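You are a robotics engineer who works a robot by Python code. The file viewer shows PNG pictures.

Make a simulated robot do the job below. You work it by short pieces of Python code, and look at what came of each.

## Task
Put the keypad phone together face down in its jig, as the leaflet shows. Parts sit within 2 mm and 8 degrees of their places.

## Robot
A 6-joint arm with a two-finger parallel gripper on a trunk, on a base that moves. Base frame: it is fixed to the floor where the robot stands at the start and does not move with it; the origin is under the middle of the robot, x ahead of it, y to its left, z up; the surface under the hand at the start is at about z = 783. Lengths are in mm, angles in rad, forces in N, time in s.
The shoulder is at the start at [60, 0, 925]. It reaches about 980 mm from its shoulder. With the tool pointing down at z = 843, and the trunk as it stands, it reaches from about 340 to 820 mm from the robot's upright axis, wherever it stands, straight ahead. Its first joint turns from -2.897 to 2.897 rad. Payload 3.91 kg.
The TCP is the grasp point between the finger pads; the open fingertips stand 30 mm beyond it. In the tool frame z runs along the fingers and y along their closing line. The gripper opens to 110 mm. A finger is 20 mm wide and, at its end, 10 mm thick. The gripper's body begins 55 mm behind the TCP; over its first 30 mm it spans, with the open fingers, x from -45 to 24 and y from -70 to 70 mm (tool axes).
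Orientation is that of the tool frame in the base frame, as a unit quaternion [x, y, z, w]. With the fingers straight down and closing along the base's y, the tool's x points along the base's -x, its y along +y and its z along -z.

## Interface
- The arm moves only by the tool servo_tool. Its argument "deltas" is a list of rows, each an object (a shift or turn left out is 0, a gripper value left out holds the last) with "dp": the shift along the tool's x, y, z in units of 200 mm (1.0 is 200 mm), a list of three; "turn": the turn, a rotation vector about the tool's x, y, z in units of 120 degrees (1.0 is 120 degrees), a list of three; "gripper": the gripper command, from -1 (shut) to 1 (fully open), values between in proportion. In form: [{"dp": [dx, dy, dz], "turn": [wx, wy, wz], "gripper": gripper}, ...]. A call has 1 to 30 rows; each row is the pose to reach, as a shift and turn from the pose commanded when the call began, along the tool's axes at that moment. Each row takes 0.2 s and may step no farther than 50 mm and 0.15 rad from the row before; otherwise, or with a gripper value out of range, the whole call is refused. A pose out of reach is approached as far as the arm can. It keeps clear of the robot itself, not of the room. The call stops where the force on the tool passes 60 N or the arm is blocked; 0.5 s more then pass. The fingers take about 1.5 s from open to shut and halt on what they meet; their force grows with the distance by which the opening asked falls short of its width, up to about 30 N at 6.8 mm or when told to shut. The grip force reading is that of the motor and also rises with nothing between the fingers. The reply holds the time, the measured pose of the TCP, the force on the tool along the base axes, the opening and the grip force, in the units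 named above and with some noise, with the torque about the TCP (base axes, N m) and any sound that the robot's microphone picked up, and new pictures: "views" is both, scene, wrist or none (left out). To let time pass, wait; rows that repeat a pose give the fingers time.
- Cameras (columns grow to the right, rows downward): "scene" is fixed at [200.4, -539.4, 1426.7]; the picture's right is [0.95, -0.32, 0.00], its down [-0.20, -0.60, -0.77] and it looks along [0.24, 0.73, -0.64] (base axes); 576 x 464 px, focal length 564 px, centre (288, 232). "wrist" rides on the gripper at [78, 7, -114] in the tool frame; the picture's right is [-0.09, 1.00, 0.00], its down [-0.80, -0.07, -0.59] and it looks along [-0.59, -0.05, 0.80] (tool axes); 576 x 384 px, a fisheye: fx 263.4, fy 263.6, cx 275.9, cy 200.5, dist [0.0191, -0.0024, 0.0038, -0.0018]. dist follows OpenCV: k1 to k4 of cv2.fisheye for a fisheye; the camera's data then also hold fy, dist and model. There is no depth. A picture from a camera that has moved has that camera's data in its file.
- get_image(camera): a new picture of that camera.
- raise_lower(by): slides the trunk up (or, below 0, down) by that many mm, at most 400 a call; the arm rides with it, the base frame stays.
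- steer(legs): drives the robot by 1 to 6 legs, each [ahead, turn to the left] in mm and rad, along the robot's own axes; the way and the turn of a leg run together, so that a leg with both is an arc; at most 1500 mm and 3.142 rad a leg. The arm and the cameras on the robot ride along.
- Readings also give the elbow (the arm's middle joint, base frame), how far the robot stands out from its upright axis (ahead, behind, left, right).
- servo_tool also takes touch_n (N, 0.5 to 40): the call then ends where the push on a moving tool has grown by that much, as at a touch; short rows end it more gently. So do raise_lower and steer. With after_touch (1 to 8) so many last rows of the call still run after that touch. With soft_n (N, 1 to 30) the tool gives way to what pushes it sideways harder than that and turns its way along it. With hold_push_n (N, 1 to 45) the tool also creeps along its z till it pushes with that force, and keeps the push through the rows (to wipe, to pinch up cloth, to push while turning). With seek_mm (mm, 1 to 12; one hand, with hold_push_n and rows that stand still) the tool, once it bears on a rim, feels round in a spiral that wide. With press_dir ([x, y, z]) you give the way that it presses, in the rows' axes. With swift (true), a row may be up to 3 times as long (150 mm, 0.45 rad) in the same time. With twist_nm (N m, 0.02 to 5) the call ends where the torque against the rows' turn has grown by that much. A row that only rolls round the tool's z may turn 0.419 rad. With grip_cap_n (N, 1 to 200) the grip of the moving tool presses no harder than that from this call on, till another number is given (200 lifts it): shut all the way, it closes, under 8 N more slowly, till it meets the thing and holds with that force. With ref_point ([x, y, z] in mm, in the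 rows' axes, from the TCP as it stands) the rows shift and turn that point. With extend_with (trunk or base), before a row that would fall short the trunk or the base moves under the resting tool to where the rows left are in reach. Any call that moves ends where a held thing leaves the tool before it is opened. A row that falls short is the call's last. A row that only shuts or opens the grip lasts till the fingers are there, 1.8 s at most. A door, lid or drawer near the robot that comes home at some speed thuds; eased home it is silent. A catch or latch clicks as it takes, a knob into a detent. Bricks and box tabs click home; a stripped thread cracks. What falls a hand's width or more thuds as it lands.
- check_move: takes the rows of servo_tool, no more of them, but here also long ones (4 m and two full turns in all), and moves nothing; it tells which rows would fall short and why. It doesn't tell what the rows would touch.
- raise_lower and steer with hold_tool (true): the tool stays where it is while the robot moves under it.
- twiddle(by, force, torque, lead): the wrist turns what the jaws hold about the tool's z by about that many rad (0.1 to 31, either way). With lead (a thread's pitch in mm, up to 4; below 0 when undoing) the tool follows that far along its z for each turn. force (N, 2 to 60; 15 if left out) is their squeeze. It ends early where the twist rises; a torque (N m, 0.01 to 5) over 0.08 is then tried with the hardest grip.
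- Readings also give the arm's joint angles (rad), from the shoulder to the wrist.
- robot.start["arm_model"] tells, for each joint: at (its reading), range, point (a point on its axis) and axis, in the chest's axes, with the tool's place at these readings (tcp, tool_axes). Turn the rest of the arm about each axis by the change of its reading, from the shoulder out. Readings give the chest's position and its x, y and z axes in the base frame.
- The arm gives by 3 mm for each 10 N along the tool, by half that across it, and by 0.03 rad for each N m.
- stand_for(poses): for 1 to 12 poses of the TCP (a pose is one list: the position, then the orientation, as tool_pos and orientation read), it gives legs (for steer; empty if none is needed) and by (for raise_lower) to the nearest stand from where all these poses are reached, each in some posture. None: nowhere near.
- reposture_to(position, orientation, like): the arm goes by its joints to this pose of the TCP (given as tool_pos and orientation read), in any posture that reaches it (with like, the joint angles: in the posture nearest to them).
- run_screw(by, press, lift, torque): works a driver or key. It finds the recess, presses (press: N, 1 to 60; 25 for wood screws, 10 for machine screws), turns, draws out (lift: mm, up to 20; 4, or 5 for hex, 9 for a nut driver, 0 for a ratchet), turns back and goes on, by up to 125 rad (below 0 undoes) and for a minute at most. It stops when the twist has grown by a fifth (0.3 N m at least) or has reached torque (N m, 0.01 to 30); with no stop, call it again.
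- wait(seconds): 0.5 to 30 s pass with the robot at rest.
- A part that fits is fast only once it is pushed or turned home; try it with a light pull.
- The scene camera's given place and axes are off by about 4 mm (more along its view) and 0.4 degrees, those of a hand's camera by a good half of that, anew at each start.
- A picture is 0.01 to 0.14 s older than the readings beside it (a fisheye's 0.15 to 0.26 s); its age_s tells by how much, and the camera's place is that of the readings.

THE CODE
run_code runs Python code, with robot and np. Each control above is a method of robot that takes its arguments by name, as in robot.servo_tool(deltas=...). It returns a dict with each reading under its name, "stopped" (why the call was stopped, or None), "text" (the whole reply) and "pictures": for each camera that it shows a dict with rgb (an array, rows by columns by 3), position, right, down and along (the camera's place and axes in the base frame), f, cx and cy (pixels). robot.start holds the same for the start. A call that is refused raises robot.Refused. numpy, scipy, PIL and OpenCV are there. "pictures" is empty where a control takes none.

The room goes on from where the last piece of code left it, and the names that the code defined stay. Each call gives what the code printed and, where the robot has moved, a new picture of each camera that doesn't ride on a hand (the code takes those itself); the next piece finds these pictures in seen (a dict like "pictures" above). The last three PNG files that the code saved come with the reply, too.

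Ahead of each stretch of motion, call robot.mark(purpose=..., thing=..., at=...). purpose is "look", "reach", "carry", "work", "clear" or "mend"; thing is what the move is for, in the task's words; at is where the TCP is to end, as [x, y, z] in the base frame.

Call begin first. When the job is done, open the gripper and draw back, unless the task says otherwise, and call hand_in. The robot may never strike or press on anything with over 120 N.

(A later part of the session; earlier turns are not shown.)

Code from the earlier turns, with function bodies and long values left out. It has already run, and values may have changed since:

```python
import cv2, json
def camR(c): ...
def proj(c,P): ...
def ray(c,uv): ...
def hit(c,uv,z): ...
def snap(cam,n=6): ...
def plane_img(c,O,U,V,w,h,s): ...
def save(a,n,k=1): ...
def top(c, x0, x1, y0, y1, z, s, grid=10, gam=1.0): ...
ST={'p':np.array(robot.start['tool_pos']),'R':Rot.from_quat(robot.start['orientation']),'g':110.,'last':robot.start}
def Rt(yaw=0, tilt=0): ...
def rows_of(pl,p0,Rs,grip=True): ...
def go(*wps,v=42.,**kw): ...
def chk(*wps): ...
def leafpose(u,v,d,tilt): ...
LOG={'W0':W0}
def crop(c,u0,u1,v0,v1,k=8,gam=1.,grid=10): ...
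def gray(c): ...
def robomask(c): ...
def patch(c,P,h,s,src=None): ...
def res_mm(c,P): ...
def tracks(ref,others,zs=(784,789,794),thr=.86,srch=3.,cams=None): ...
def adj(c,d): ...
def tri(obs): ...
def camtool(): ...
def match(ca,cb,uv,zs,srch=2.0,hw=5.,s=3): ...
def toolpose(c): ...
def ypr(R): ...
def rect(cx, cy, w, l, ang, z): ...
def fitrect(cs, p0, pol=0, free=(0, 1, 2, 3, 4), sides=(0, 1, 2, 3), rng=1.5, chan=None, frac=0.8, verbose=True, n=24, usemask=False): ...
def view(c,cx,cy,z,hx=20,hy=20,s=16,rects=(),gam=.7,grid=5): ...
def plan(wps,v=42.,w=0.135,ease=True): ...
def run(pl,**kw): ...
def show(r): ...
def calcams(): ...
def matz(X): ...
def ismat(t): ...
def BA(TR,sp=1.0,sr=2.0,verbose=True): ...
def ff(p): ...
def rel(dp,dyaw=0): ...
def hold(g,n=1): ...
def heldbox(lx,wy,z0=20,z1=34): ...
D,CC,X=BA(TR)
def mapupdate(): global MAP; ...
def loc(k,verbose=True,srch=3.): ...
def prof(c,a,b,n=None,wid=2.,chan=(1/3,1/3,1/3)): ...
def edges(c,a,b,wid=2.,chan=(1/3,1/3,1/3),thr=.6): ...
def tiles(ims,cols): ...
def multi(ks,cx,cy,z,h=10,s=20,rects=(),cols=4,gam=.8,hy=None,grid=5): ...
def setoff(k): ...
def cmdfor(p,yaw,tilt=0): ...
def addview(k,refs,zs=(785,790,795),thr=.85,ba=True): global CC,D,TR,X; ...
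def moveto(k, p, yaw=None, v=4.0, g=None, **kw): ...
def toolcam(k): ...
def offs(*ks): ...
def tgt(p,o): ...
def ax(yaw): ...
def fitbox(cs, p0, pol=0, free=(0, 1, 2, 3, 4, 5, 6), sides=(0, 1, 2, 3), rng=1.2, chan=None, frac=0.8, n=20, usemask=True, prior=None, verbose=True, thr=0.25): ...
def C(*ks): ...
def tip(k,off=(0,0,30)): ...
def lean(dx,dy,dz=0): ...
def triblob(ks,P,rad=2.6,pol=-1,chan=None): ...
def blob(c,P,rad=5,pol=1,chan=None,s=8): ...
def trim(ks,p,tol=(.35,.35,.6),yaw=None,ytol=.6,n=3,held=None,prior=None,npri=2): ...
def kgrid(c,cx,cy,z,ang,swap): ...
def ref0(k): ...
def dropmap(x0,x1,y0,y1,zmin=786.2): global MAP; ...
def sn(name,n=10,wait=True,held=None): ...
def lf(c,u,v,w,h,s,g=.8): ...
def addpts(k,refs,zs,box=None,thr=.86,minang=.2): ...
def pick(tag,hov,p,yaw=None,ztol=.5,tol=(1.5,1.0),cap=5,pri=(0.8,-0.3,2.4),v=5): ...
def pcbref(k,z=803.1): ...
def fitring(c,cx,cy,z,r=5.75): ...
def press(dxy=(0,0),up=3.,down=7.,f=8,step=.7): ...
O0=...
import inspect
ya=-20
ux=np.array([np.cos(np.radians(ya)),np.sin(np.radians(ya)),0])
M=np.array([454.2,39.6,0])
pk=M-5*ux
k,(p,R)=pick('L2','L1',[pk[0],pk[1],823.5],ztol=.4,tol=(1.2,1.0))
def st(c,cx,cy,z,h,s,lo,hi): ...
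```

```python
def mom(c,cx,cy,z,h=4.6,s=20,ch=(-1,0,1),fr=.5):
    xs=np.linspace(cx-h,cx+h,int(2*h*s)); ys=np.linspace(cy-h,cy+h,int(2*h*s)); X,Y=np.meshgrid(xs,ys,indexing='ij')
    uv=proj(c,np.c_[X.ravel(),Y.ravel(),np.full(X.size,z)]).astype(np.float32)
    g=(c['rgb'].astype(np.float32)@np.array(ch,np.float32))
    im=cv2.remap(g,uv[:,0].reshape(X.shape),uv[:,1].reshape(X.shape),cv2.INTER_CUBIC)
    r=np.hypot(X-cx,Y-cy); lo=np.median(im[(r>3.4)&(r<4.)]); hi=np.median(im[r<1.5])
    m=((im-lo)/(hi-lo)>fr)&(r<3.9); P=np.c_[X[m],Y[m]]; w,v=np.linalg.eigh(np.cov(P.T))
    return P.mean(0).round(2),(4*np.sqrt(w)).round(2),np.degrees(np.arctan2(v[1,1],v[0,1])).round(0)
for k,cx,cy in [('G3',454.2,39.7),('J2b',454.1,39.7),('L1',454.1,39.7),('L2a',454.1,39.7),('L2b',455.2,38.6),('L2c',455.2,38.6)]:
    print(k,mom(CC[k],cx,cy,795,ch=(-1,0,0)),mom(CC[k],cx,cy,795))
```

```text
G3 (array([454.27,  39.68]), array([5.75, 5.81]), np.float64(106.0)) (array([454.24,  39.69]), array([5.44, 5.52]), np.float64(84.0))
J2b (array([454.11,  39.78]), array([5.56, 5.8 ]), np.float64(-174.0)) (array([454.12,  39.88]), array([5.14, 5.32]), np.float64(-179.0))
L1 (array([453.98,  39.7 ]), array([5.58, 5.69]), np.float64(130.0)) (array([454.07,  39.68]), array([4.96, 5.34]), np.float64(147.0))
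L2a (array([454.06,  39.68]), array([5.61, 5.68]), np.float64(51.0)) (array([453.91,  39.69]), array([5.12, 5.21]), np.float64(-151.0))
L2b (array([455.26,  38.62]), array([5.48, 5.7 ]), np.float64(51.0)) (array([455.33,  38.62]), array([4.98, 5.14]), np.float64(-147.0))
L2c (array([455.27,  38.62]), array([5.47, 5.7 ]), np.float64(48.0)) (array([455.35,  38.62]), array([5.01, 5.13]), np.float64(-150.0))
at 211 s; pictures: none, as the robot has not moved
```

```python
pt,Rk=toolpose(CC['L2c']); relM=np.array([455.27,38.62,795])-pt; print(relM)
RING=np.array([361.65,98.0,0]); tp=RING-np.r_[relM[:2],0]; print(tp)
robot.mark(purpose="carry",thing="motor",at=[tp[0],tp[1],834.6])
p0=ST['p'].copy()
r=go((p0+[0,0,6],None,None,8),(p0+[-6,4,20],None,None,25),(tgt([tp[0]+4,tp[1]-3,846],np.array(O0)),None,None),(tgt([tp[0],tp[1],843],np.array(O0)),None,None,12),(tgt([tp[0],tp[1],837.5],np.array(O0)),None,None,6))
sn('L3',10,held=(26,11)); loc('L3'); pcbref('L3')
pt,_=toolpose(CC['L3']); m=pt+relM; print(m, mom(CC['L3'],m[0],m[1],m[2],ch=(-1,0,0)))
save(tiles([st(CC['L3'],363,98,803.7,12,22,20,200),st(CC['L3'],363,98,m[2],12,22,20,200)],2),'a.png',1)
```

```text
[  6.60475529  -2.54811214 -27.92354584]
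[355.04524471 100.54811214   0.        ]
t 212.3 pos [355.2, 102.1, 836.8] ypr [-20.15, -0.13, -0.09] cmd [354.  100.9 835.3] F [-0.7, 0.4, 0.2] T [-0.01, 0.03, -0.04] gap 9.4 gf 3.8
  mean F [0.2, -0.22, 0.07] pos [355.3, 102.1, 836.8] gap 9.4 gf 3.5 []
L3 n 36 med 0.14 d [-0.3  2.   0.4  0.9 -0.5 -2.9] TRUE [354.42 100.56 838.42] [-19.98   0.13  -0.11] read [355.3 102.1 836.8] cmd [354.05 100.9  835.3 ]
L3 [('base', [380.1, 65.0, 18.2, 20.2])]
[361.02233595  98.01625455 810.49193508] (array([360.74,  98.  ]), array([5.42, 5.7 ]), np.float64(57.0))
at 213 s; pictures: scene, a.png
```

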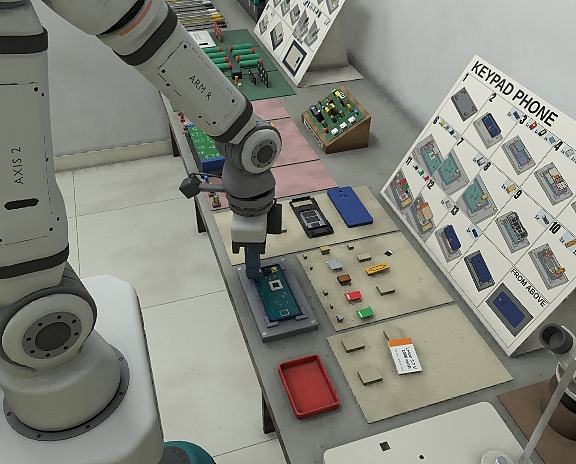

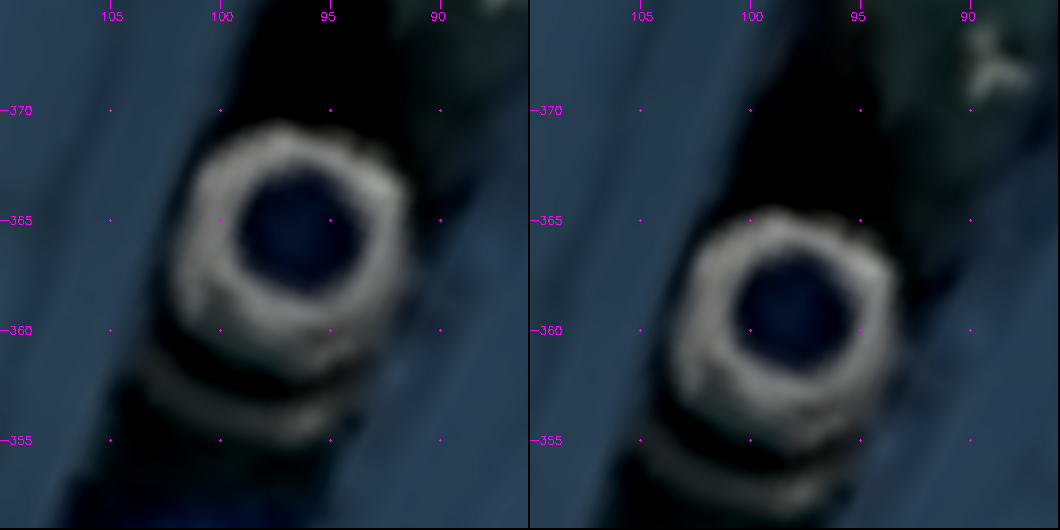

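```python
r=go((ST['p']+[0.85,-0.05,-1.2],None,None,1.5),(ST['p']+[0.85,-0.05,-2.9],None,None,1.0),touch_n=3)
sn('L4',10,held=(26,11)); loc('L4')
pt,_=toolpose(CC['L4']); m=pt+relM; print(m, mom(CC['L4'],m[0],m[1],m[2],ch=(-1,0,0)))
save(tiles([st(CC['L4'],363,98,803.7,12,22,10,160),st(CC['L4'],363,98,m[2],12,22,10,160)],2),'a.png',1)
```

```text
t 213.7 pos [356.8, 100.8, 831.8] ypr [-20.15, 0.09, -0.13] cmd [354.9 100.8 832.4] F [-1.2, -0.3, 0.9] T [0.01, 0.02, 0.02] gap 9.4 gf 3.5
  mean F [0.07, -0.34, -0.29] pos [356.7, 100.9, 831.8] gap 9.4 gf 3.5 []
L4 n 31 med 0.1 d [ 0.5 -0.2  0.1  1.2 -0.3 -1.9] TRUE [355.89 100.19 834.21] [-19.97   0.22  -0.02] read [356.7 100.9 831.8] cmd [354.9  100.85 832.4 ]
[362.49017478  97.63941729 806.28971574] (array([362.17,  97.69]), array([5.42, 5.66]), np.float64(57.0))
at 214 s; pictures: scene, a.png
```

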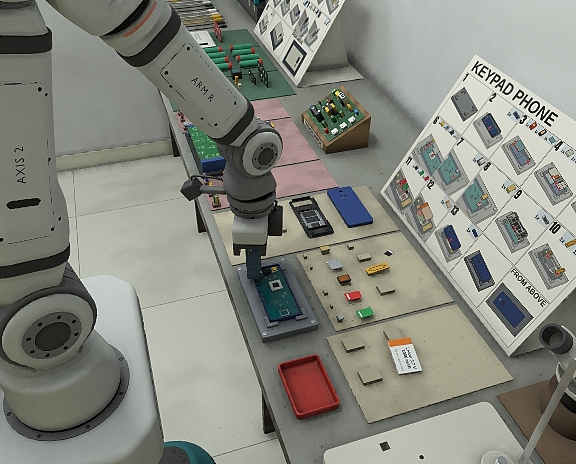

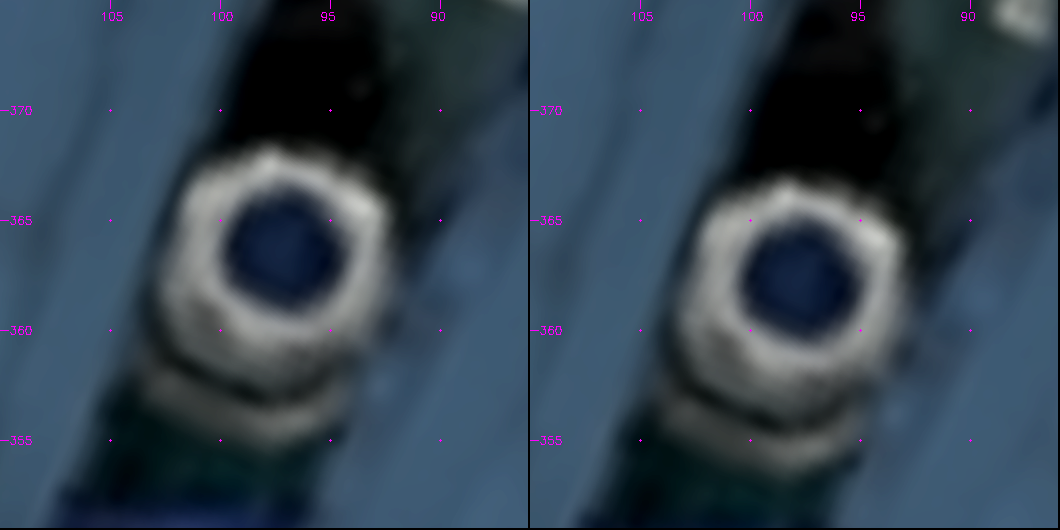

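```python
q,R=rel([-0.5,0.28,0.1])
r=robot.servo_tool(deltas=rows_of([(q,R,0)],ST['p'],ST['R'],False)); ST['p']=q; ST['last']=r; show(r)
sn('L5',10,held=(26,11)); loc('L5')
pt,_=toolpose(CC['L5']); m=pt+relM; print(m, mom(CC['L5'],m[0],m[1],m[2],ch=(-1,0,0)))
save(tiles([st(CC['L5'],363,98,803.7,12,22,10,160),st(CC['L5'],363,98,m[2],12,22,10,160)],2),'a.png',1)
```

```text
t 214.7 pos [354.3, 100.1, 831.9] ypr [-20.15, -0.02, -0.11] cmd [354.4 101.1 832.5] F [-0.1, -0.4, -0.2] T [0.0, -0.01, -0.01] gap 9.4 gf 3.9
  mean F [0.23, 0.11, 0.38] pos [354.2, 100.1, 831.9] gap 9.4 gf 3.7 []
L5 n 33 med 0.1 d [ 0.3  1.6 -0.6  2.   0.7 -2.8] TRUE [354.97 100.47 834.33] [-19.96   0.24  -0.03] read [354.2 100.1 831.9] cmd [354.4  101.13 832.5 ]
[361.57870952  97.92549947 806.40592913] (array([361.25,  97.98]), array([5.37, 5.65]), np.float64(55.0))
at 215 s; pictures: scene, a.png
```

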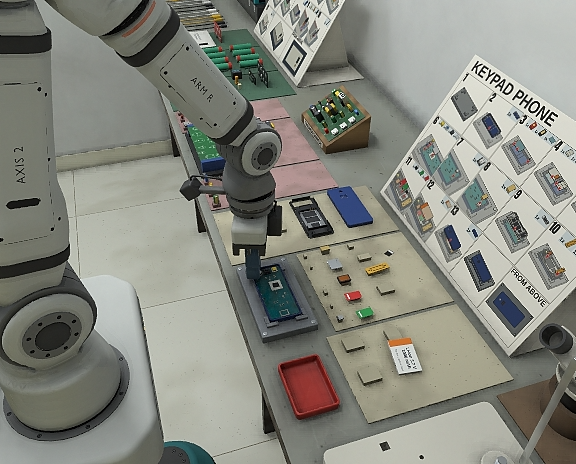

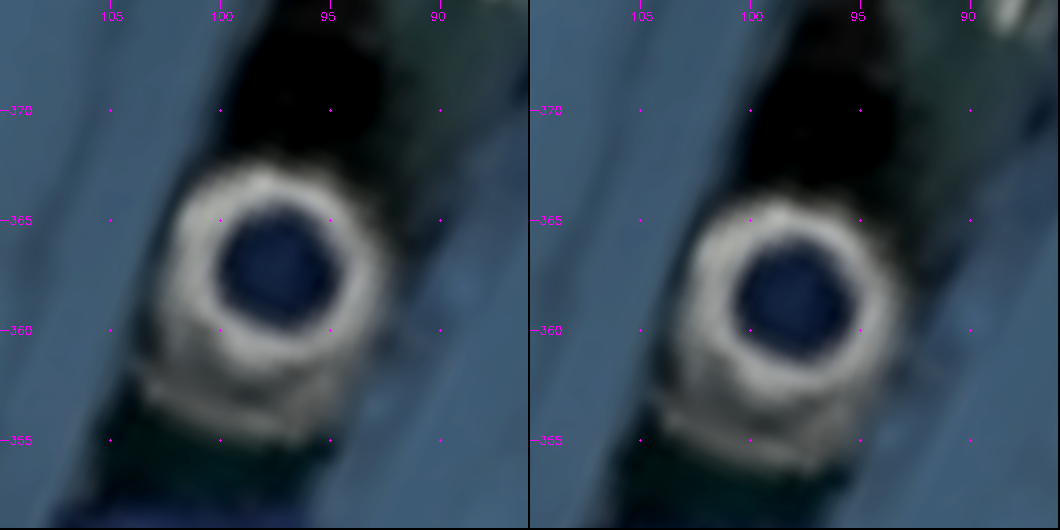

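```python
robot.mark(purpose="clear",thing="motor",at=[355,100.5,842])
p=ST['p'].copy()
run([(p,ST['R'],12.5),(p+[0,0,1.5],ST['R'],12.5),(p+[0,0,4],ST['R'],12.5),(p+[0,0,8],ST['R'],12.5)],grip_cap_n=200)
sn('L6',10); loc('L6')
print(mom(CC['L6'],361.65,98,804.7,ch=(-1,0,0)))
save(tiles([st(CC['L6'],363,98,803.7,12,22,10,200),st(CC['L6'],363,98,804.7,12,22,10,200)],2),'a.png',1)
```

```text
t 216.5 pos [355.0, 100.6, 840.1] ypr [-20.15, 0.09, -0.13] cmd [354.4 101.1 840.5] F [-0.4, -0.6, -0.1] T [-0.01, -0.02, -0.06] gap 12.5 gf 0.0
  mean F [0.15, -0.25, 0.28] pos [355.2, 100.7, 840.0] gap 12.5 gf 0.1 []
L6 n 38 med 0.12 d [ 0.2  0.9  0.6  0.6 -0.8 -3.6] TRUE [354.8  100.37 842.27] [-19.96   0.19  -0.1 ] read [355.2 100.7 840. ] cmd [354.4  101.13 840.5 ]
(array([361.85,  97.86]), array([5.35, 5.67]), np.float64(82.0))
at 217 s; pictures: scene, a.png
```

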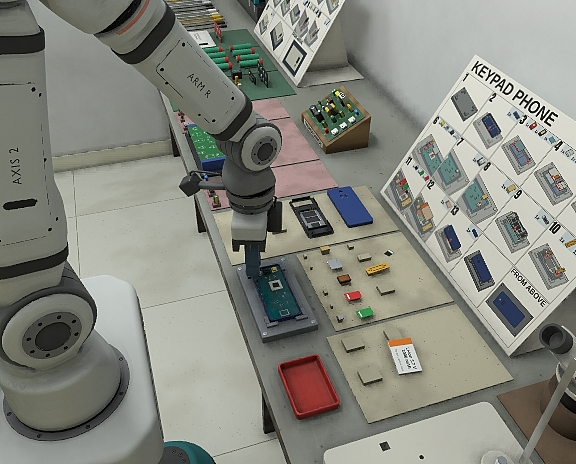

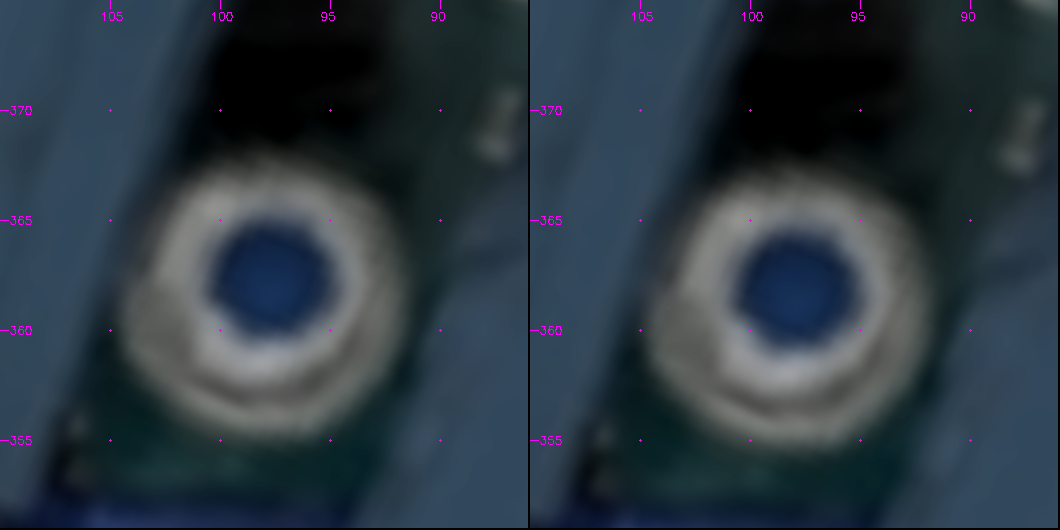

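```python
robot.mark(purpose="work",thing="motor",at=[355.5,100.2,835])
p=ST['p'].copy()
run([(p+[.6,-.3,-2.5],ST['R'],0),(p+[.6,-.3,-2.5],ST['R'],0)],grip_cap_n=200)
r=go((ST['p']+[0,0,-8],None,None,.7),touch_n=7)
sn('L7',6); loc('L7')
```

```text
t 217.6 pos [356.9, 100.6, 837.2] ypr [-20.15, 0.09, -0.13] cmd [355.  100.8 838. ] F [0.1, -0.1, 0.0] T [0.02, 0.02, 0.0] gap 0.0 gf 23.5
t 220.3 pos [355.4, 100.5, 832.5] ypr [-20.15, -0.02, -0.11] cmd [355.  100.8 832.5] F [-0.4, 0.6, 0.9] T [0.0, -0.01, 0.01] gap 0.0 gf 23.1
   > stopped in row 11: the force on the tool changed by as much as was asked; the commanded pose now lies on the row's line, as far along as the tool got
  mean F [0.4, 0.16, 0.83] pos [355.4, 100.5, 832.5] gap 0.0 gf 23.7 []
L7 n 35 med 0.15 d [ 0.1  0.8 -0.   2.4  2.2 -2.1] TRUE [355.86 100.4  834.96] [-19.91   0.2   -0.01] read [355.4 100.5 832.5] cmd [355.   100.83 832.5 ]
at 221 s; pictures: scene
```

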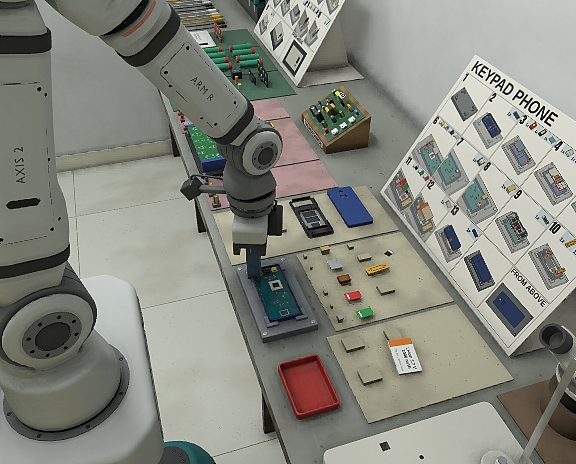

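```python
def best(P,n=12,excl=()):
    P=np.array(P,float); ks=[k for k in CC if k in LOG and k not in excl and 20<proj(CC[k],P)[0]<555 and 15<proj(CC[k],P)[1]<368]
    ks=sorted(ks,key=lambda k:res_mm(CC[k],P)); out=[]
    for k in ks:
        if all(np.linalg.norm(CC[k]['position']-CC[j]['position'])>8 for j in out): out.append(k)
    return out[:n]
ks=best([490,93,794],12); print(ks)
save(multi(ks,490,93,794,17,10,cols=4),'a.png',1)
ks2=best([380,65,803],12,excl=[k for k in CC if k[0] in 'ABCDEFGHSW' or (k[0]=='T' and int(k[1:])<25) or k in('I0','I1','I2','I3','I4','I5')]); print(ks2)
save(multi(ks2,380,65,803,17,10,cols=4),'b.png',1)
```

```text
['G2', 'G1', 'C3', 'C2', 'B6', 'B5', 'I9', 'T24', 'K2a', 'L2b', 'K1', 'L1']
['K2b', 'L2b', 'K1', 'L1', 'J2a', 'J1', 'I9', 'J0', 'I8', 'J4', 'K4', 'L4']
at 221 s; pictures: a.png, b.png
```

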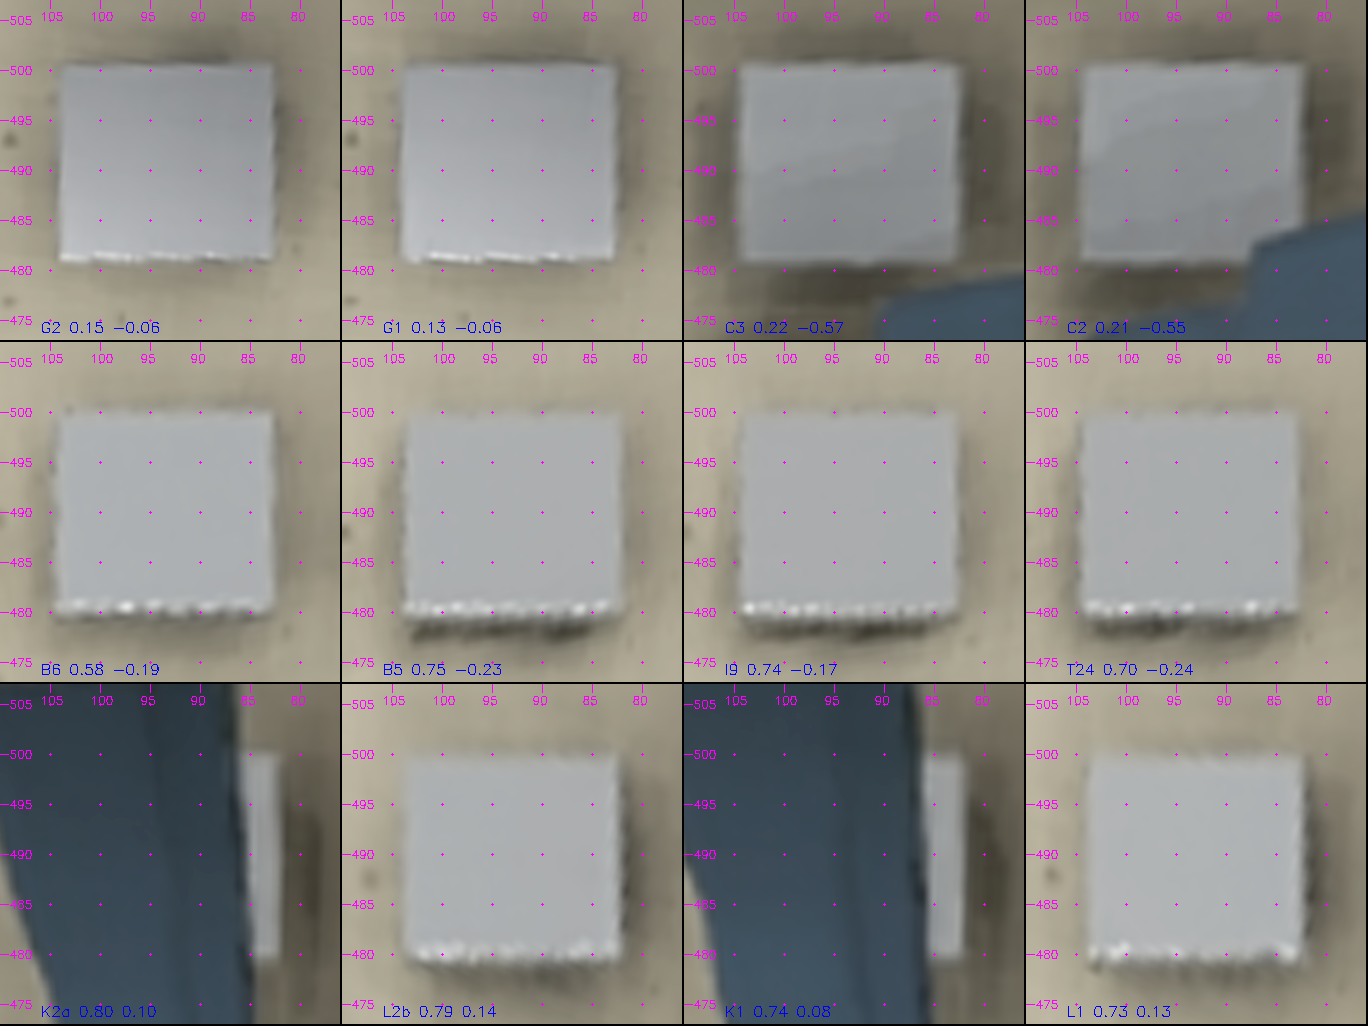

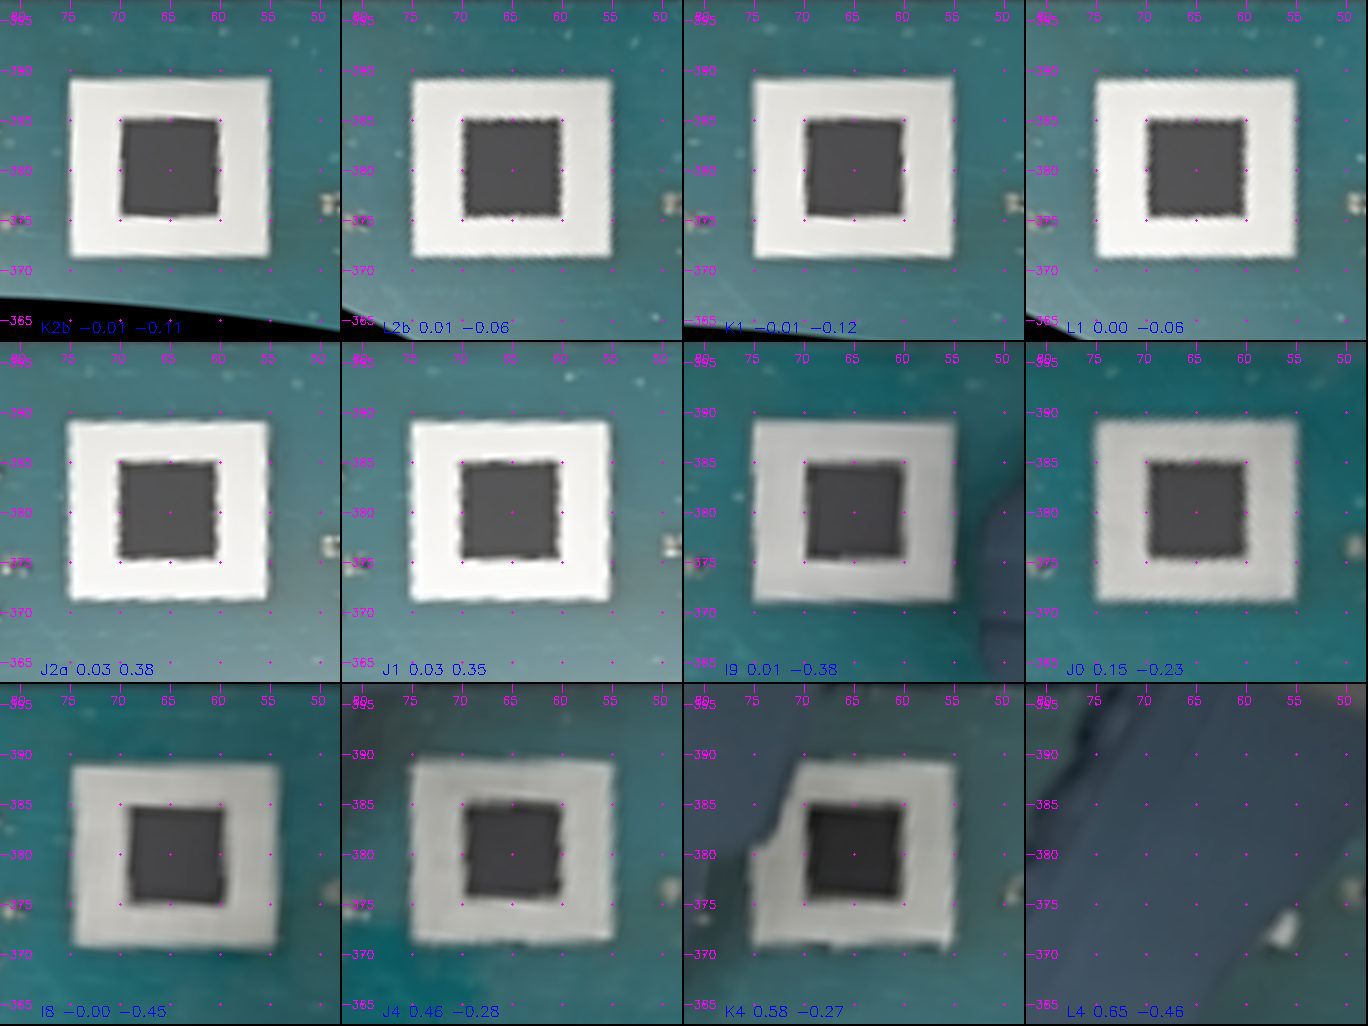

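```python
pS=fitbox(C('G2','G1','C3','B6','B5','I9','T24','L2b','L1'),(490.7,93.3,19.5,21.5,0,793.3,1.8),1,(-1,0,1))
print(pS)
save(multi(['G2','C3','B6','I9','L2b','L1'],490,93,pS[5],15,14,rects=[tuple(pS[:6])],cols=3),'a.png',1)
```

```text
box [490.78, 93.2, 19.5, 21.5, 0.0, 793.3, 1.38] {(0, 0): (20, -0.0), (0, 1): (20, -0.2), (0, 2): (20, -0.15), (0, 3): (20, 0.05), (1, 0): (20, -0.0), (1, 1): (20, -0.1), (1, 2): (20, -0.1), (1, 3): (20, 0.1), (2, 0): (20, -0.5), (2, 1): (2, -0.2), (2, 2): (9, 0.3), (2, 3): (20, 0.3), (3, 0): (20, 0.1), (3, 1): (20, -0.1), (3, 2): (20, -0.1), (3, 3): (20, -0.1), (4, 0): (20, -0.6), (4, 1): (20, -0.0), (4, 2): (20, 0.6), (4, 3): (20, -0.2), (5, 0): (20, 0.1), (5, 1): (20, 0.15), (5, 2): (20, -0.1), (5, 3): (20, -0.1), (6, 0): (20, 0.2), (6, 1): (20, -0.0), (6, 2): (20, -0.1), (6, 3): (20, -0.1), (7, 0): (20, -0.1), (7, 1): (20, 0.2), (7, 2): (20, 0.1), (7, 3): (20, -0.3), (8, 0): (20, -0.0), (8, 1): (20, 0.15), (8, 2): (20, 0.0), (8, 3): (20, -0.25)}
[490.7778358   93.20043983  19.5         21.5          0.         793.3          1.38378834]
at 221 s; pictures: a.png
```

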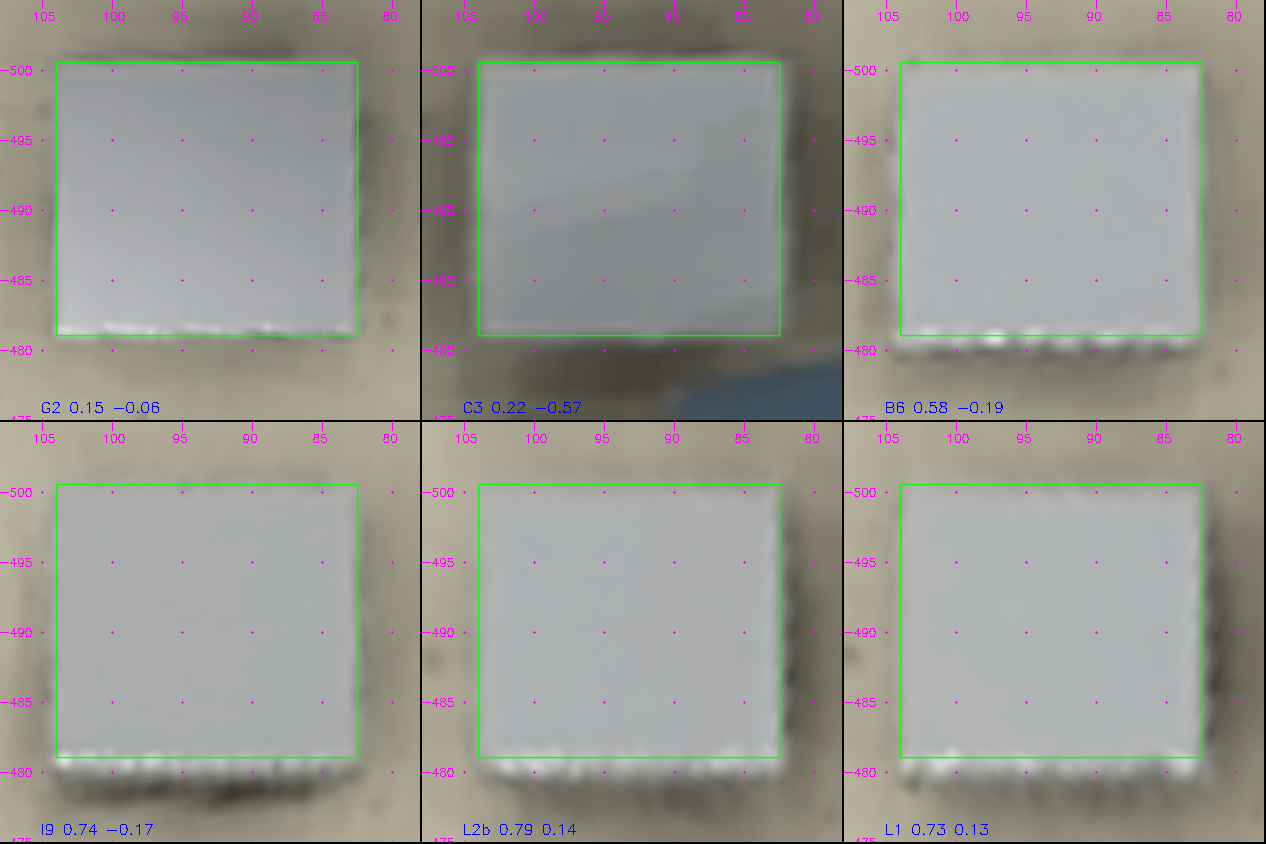

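```python
for ch in [(-1,0,1),(0,0,1)]:
    pS=fitbox(C('G2','G1','C3','C2','B6','I9','L2b','L1'),(490.7,93.3,19.5,21.5,0,793.3,1.8),1,chan=ch,verbose=False); print(pS.round(2))
save(tiles([lf(LOG['WL3'] if 'WL3' in LOG else None,*a) for a in []],1) if False else multi(['S1','W0','B1','B2','E1','H1'],490,93,793.3,20,10,cols=3),'a.png',1)
```

```text
[490.95  93.18  20.15  22.02   0.04 792.59   0.64]
[490.87  93.19  19.67  21.48   0.01 792.94   0.99]
at 221 s; pictures: a.png
```

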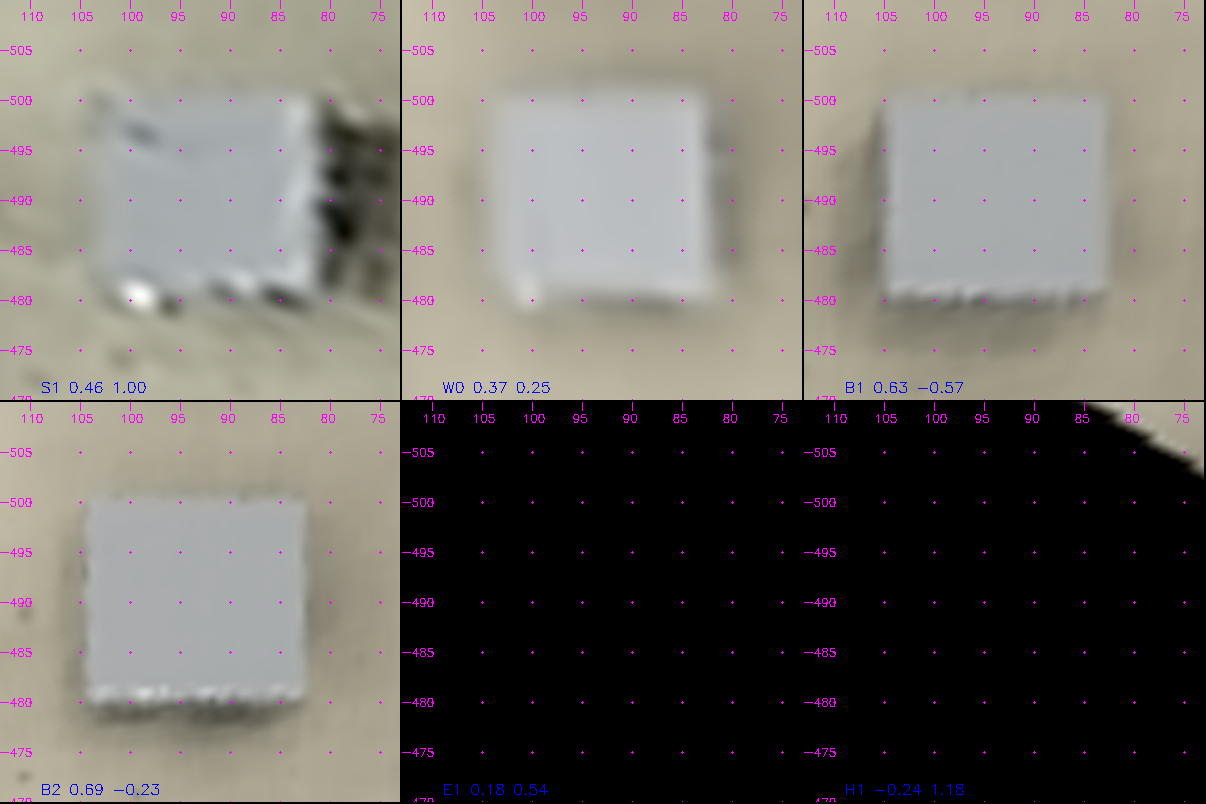

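```python
dropmap(478,504,80,107)
robot.mark(purpose="reach",thing="shield can",at=[490.9,93.2,821.6])
r=go((ST['p']+[0,0,12],None,0,20),([385,99,852],Rt(-14),20),([470,94,842],Rt(0),30),(tgt([490.9,93.2,831],np.array(O0)),Rt(0),30,20),grip_cap_n=200)
sn('M1'); loc('M1')
for ch in [(0,0,1)]:
    pS=fitbox(C('M1','G2','G1','C3','C2','B6','I9','L2b','L1'),(490.9,93.2,19.6,21.5,0,792.9,1.5),1,chan=ch); print(pS.round(2))
save(multi(['M1'],490.9,93.2,792.8,20,18,cols=1),'a.png',1)
```

```text
dropped 9
t 222.8 pos [490.3, 94.4, 829.1] ypr [-0.11, 0.23, -0.11] cmd [489.9  93.6 828.8] F [-0.7, 0.4, 1.6] T [0.0, 0.01, -0.03] gap 30.1 gf 0.0
  mean F [-0.27, 0.02, -0.09] pos [490.1, 94.3, 828.9] gap 30.1 gf 0.0 []
M1 n 87 med 0.21 d [ 0.1 -0.7 -1.4 -3.5  0.4 -0.5] TRUE [490.1   93.51 831.79] [0.01 0.02 0.06] read [490.1  94.3 828.9] cmd [489.9   93.55 828.8 ]
box [490.87, 93.19, 19.66, 21.54, -0.02, 792.92, 0.95] {(0, 0): (20, 0.2), (0, 1): (20, 0.01), (0, 2): (20, 0.15), (0, 3): (20, -0.1), (1, 0): (20, 0.0), (1, 1): (20, -0.14), (1, 2): (20, -0.1), (1, 3): (20, -0.0), (2, 0): (20, 0.05), (2, 1): (20, -0.09), (2, 2): (20, -0.1), (2, 3): (20, 0.0), (3, 0): (20, -0.5), (3, 1): (2, -0.14), (3, 2): (9, 0.5), (3, 3): (20, 0.2), (4, 0): (20, -0.4), (4, 1): (1, -0.19), (4, 2): (6, 0.55), (4, 3): (20, 0.2), (5, 0): (20, 0.1), (5, 1): (20, -0.09), (5, 2): (20, 0.0), (5, 3): (20, -0.0), (6, 0): (20, 0.1), (6, 1): (20, 0.21), (6, 2): (20, -0.0), (6, 3): (20, 0.05), (7, 0): (20, 0.0), (7, 1): (20, 0.21), (7, 2): (20, 0.1), (7, 3): (20, -0.1), (8, 0): (20, 0.1), (8, 1): (20, 0.21), (8, 2): (20, 0.0), (8, 3): (20, -0.15)}
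[490.87  93.19  19.66  21.54  -0.02 792.92   0.95]
at 223 s; pictures: scene, a.png
```

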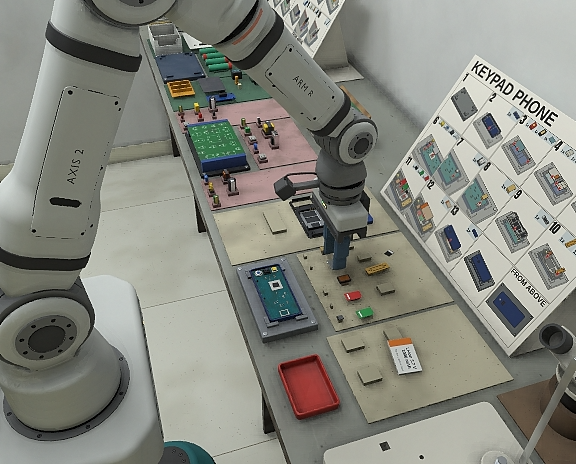

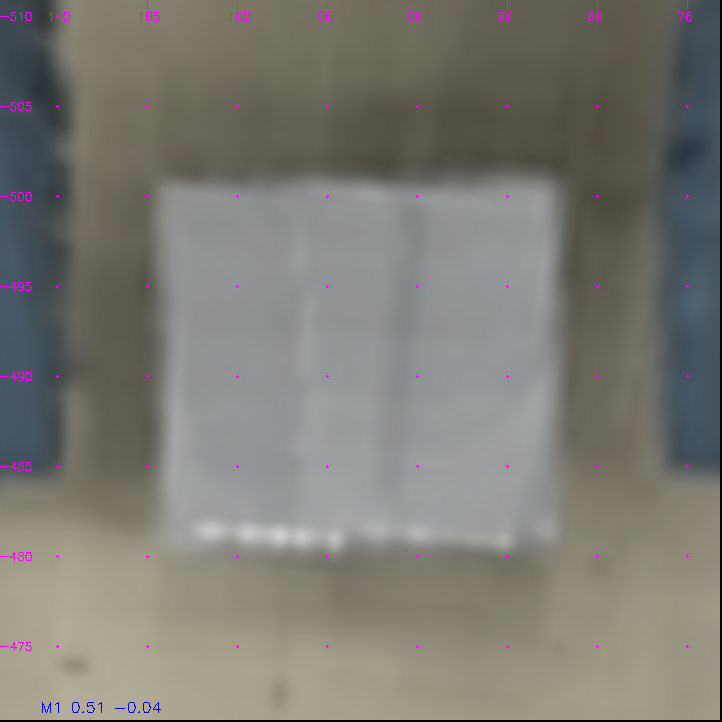

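```python
k,(p,R)=pick('M2','M1',[490.9,93.2,821.5],ztol=.4,tol=(1.5,.7),cap=8)
save(multi([k,'M2b'],490.9,93.2,792.9,16,18,rects=[(490.87,93.19,19.66,21.54,0,792.9)],cols=2),'a.png',1)
for kk in [k,'M2b']: fitrect([CC[kk]],(490.87,93.19,19.66,21.54,0,792.9),pol=1,free=(0,2,4),sides=(1,3),chan=(0,0,1))
```

```text
t 224.2 pos [490.0, 92.6, 818.2] ypr [-0.11, 0.23, -0.11] cmd [490.5  93.3 818.7] F [-0.2, -0.9, 0.0] T [0.0, 0.0, 0.04] gap 30.1 gf 0.0
  mean F [0.18, -0.16, -0.11] pos [490.0, 92.6, 818.4] gap 30.1 gf 0.0 []
M2a n 80 med 0.2 d [ 0.4 -0.5 -0.7 -0.8 -0.6 -0.9] TRUE [489.9   92.86 821.  ] [0.02 0.09 0.08] read [490.   92.6 818.4] cmd [490.5   93.32 818.7 ]
  mean F [-0.15, 0.1, -0.12] pos [490.9, 93.6, 820.3] gap 30.1 gf 0.1 []
T27 n 81 med 0.26 d [ 1.  -0.   0.2 -3.1  1.1 -0.6] TRUE [490.01  92.93 821.93] [0.   0.09 0.07] read [490.9  93.6 820.3] cmd [490.5   93.32 819.26]
   moved [0.   0.   0.56] got [0.1  0.07 0.93]
  mean F [0.63, -0.25, 0.15] pos [490.8, 93.0, 820.6] gap 30.1 gf 0.2 []
T28 n 78 med 0.24 d [ 0.8 -0.   0.2 -3.2  1.4 -0.7] TRUE [490.3   93.35 821.62] [0.02 0.08 0.08] read [490.8  93.  820.6] cmd [490.5   93.32 818.7 ]
   moved [ 0.    0.   -0.56] got [ 0.29  0.43 -0.31]
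err [ 0.6  -0.15 -0.12] T28
t 227.9 pos [491.1, 93.1, 821.0] ypr [-0.11, 0.23, -0.11] cmd [490.5  93.3 818.7] F [-0.4, 0.2, -0.6] T [0.0, 0.01, 0.0] gap 21.9 gf 8.3
   > mean force: [-0.11, -0.12, -0.1]
  mean F [0.07, 0.09, 0.53] pos [491.1, 93.1, 821.0] gap 21.9 gf 8.8 []
M2b n 84 med 0.24 d [ 0.9  0.3 -0.  -2.4  0.6 -1.9] TRUE [490.63  93.4  821.93] [0.01 0.14 0.08] read [491.1  93.1 821. ] cmd [490.5   93.32 818.7 ]
rect [490.62  93.19  20.31  21.54   0.17 792.9 ] n [24, 24] res [-0.0, -0.01] mad 0.11
rect [491.27  93.19  20.51  21.54  -0.94 792.9 ] n [24, 24] res [-0.01, 0.0] mad 0.15
at 228 s; pictures: scene, a.png
```

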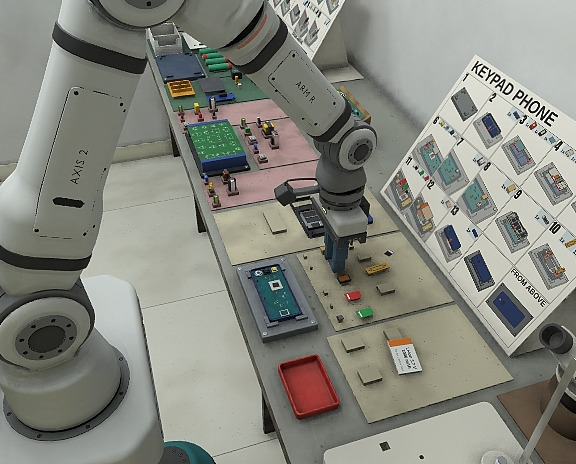

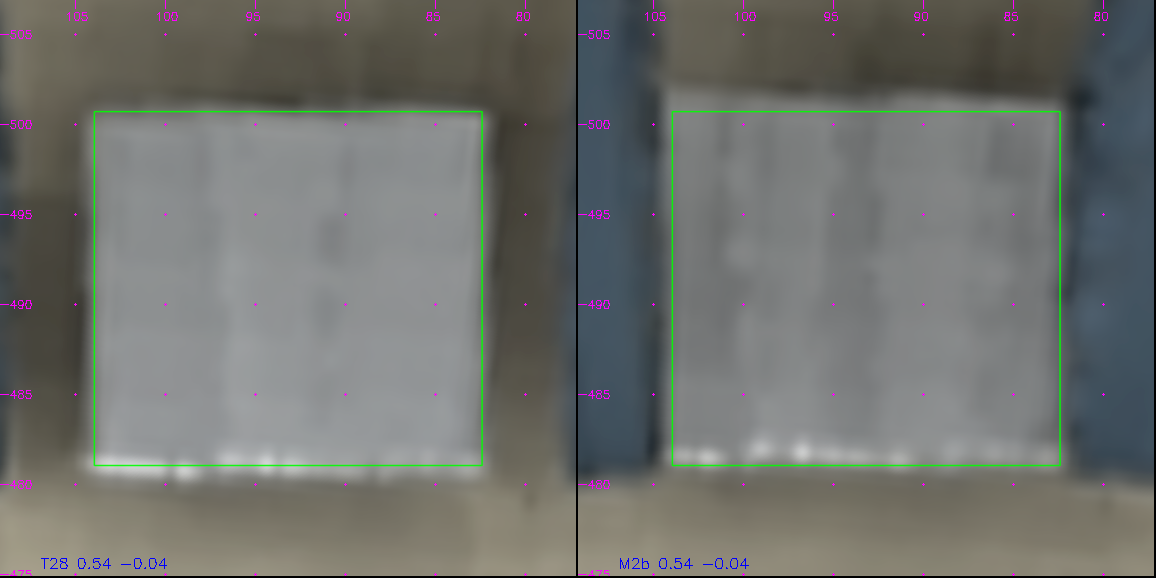

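```python
robot.mark(purpose="carry",thing="shield can",at=[379.7,65.1,833])
p0=ST['p'].copy(); tp=np.array([379.7,65.1])
r=go((p0+[0,0,6],None,None,8),(p0+[-8,-2,20],None,None,25),(tgt([tp[0]+8,tp[1]+2,846],np.array(O0)),None,None),(tgt([tp[0],tp[1],843],np.array(O0)),None,None,12),(tgt([tp[0],tp[1],839],np.array(O0)),None,None,6))
sn('M3',10,held=(24,24)); pt,_=loc('M3')
zt=pt[2]-29.0
save(tiles([st(CC['M3'],380,65,803,17,16,10,220),st(CC['M3'],380,65,zt,17,16,10,220)],2),'a.png',1)
fitrect([CC['M3']],(pt[0]+.5,pt[1],20,21.6,0,zt),pol=0,free=(0,2,4),sides=(1,3))
```

```text
t 230.1 pos [379.6, 65.3, 838.5] ypr [-0.11, 0.23, -0.11] cmd [378.7  65.4 836.8] F [0.1, -0.1, -0.3] T [0.0, -0.02, 0.0] gap 21.9 gf 8.3
  mean F [0.34, -0.31, -0.28] pos [379.7, 65.3, 838.8] gap 21.9 gf 8.6 []
M3 n 39 med 0.14 d [-0.1 -0.3  0.1 -0.6  0.8 -1.1] TRUE [379.22  64.85 840.35] [0.02 0.24 0.05] read [379.7  65.3 838.8] cmd [378.7   65.45 836.8 ]
rect [379.94  64.85  20.34  21.6   -0.74 811.35] n [24, 24] res [0.01, -0.01] mad 0.12
at 231 s; pictures: scene, a.png
```

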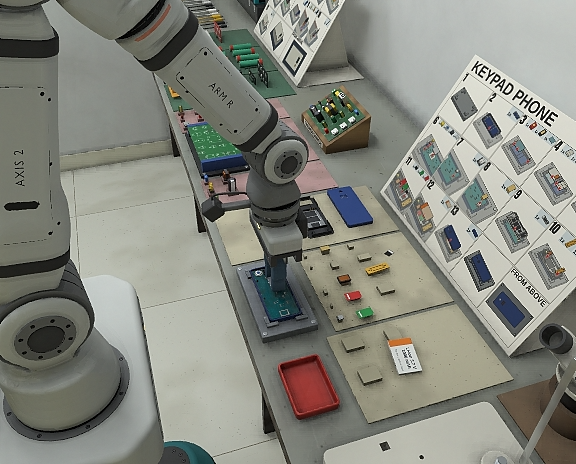

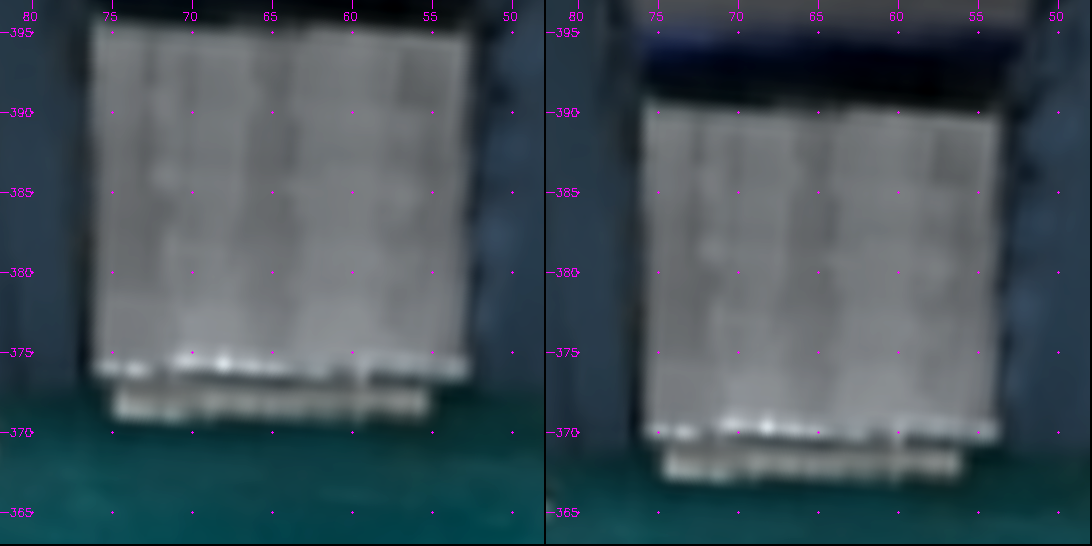

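```python
r=go((ST['p']+[0.1,0.1,-4],None,None,2.5))
sn('M4',8,held=(24,24)); pt,_=loc('M4')
zt=pt[2]-28.8
save(tiles([st(CC['M4'],380,65,803,17,16,10,220),st(CC['M4'],380,65,zt,17,16,10,220)],2),'a.png',1)
e=np.array([380.1-.7,65.0])-pt[:2]; print('err',e)
if abs(e).max()<.4:
    r=go((ST['p']+[0,0,-6],None,None,.6),touch_n=6)
    sn('M5',8,held=(24,24)); pt,_=loc('M5')
    save(tiles([st(CC['M5'],380,65,803,17,16,10,220),st(CC['M5'],380,65,pt[2]-28.8,17,16,10,220)],2),'b.png',1)
```

```text
t 231.3 pos [379.4, 65.3, 833.0] ypr [-0.11, 0.23, -0.11] cmd [378.8  65.5 832.8] F [-0.1, -0.6, 0.6] T [0.02, -0.02, 0.01] gap 21.9 gf 8.3
  mean F [0.03, -0.22, 0.18] pos [379.2, 65.3, 833.1] gap 21.9 gf 8.5 []
M4 n 40 med 0.15 d [ 0.6  0.3  0.6 -0.4  0.5 -0.2] TRUE [379.51  64.94 835.37] [-0.01  0.23  0.06] read [379.2  65.3 833.1] cmd [378.8   65.55 832.8 ]
err [-0.11256932  0.05714661]
t 234.4 pos [379.9, 64.1, 829.1] ypr [-0.11, 0.23, -0.11] cmd [378.8  65.5 829.1] F [0.1, -0.4, 0.8] T [-0.02, -0.01, -0.01] gap 21.9 gf 8.7
   > stopped in row 10: the force on the tool changed by as much as was asked; the commanded pose now lies on the row's line, as far along as the tool got
  mean F [-0.15, -0.26, 0.81] pos [379.9, 64.1, 829.1] gap 21.9 gf 8.2 []
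M5 n 36 med 0.14 d [ 0.4  0.1  0.3 -0.1  0.2 -2. ] TRUE [379.89  64.94 832.27] [0.02 0.31 0.06] read [379.9  64.1 829.1] cmd [378.8   65.55 829.1 ]
at 235 s; pictures: scene, a.png, b.png
```

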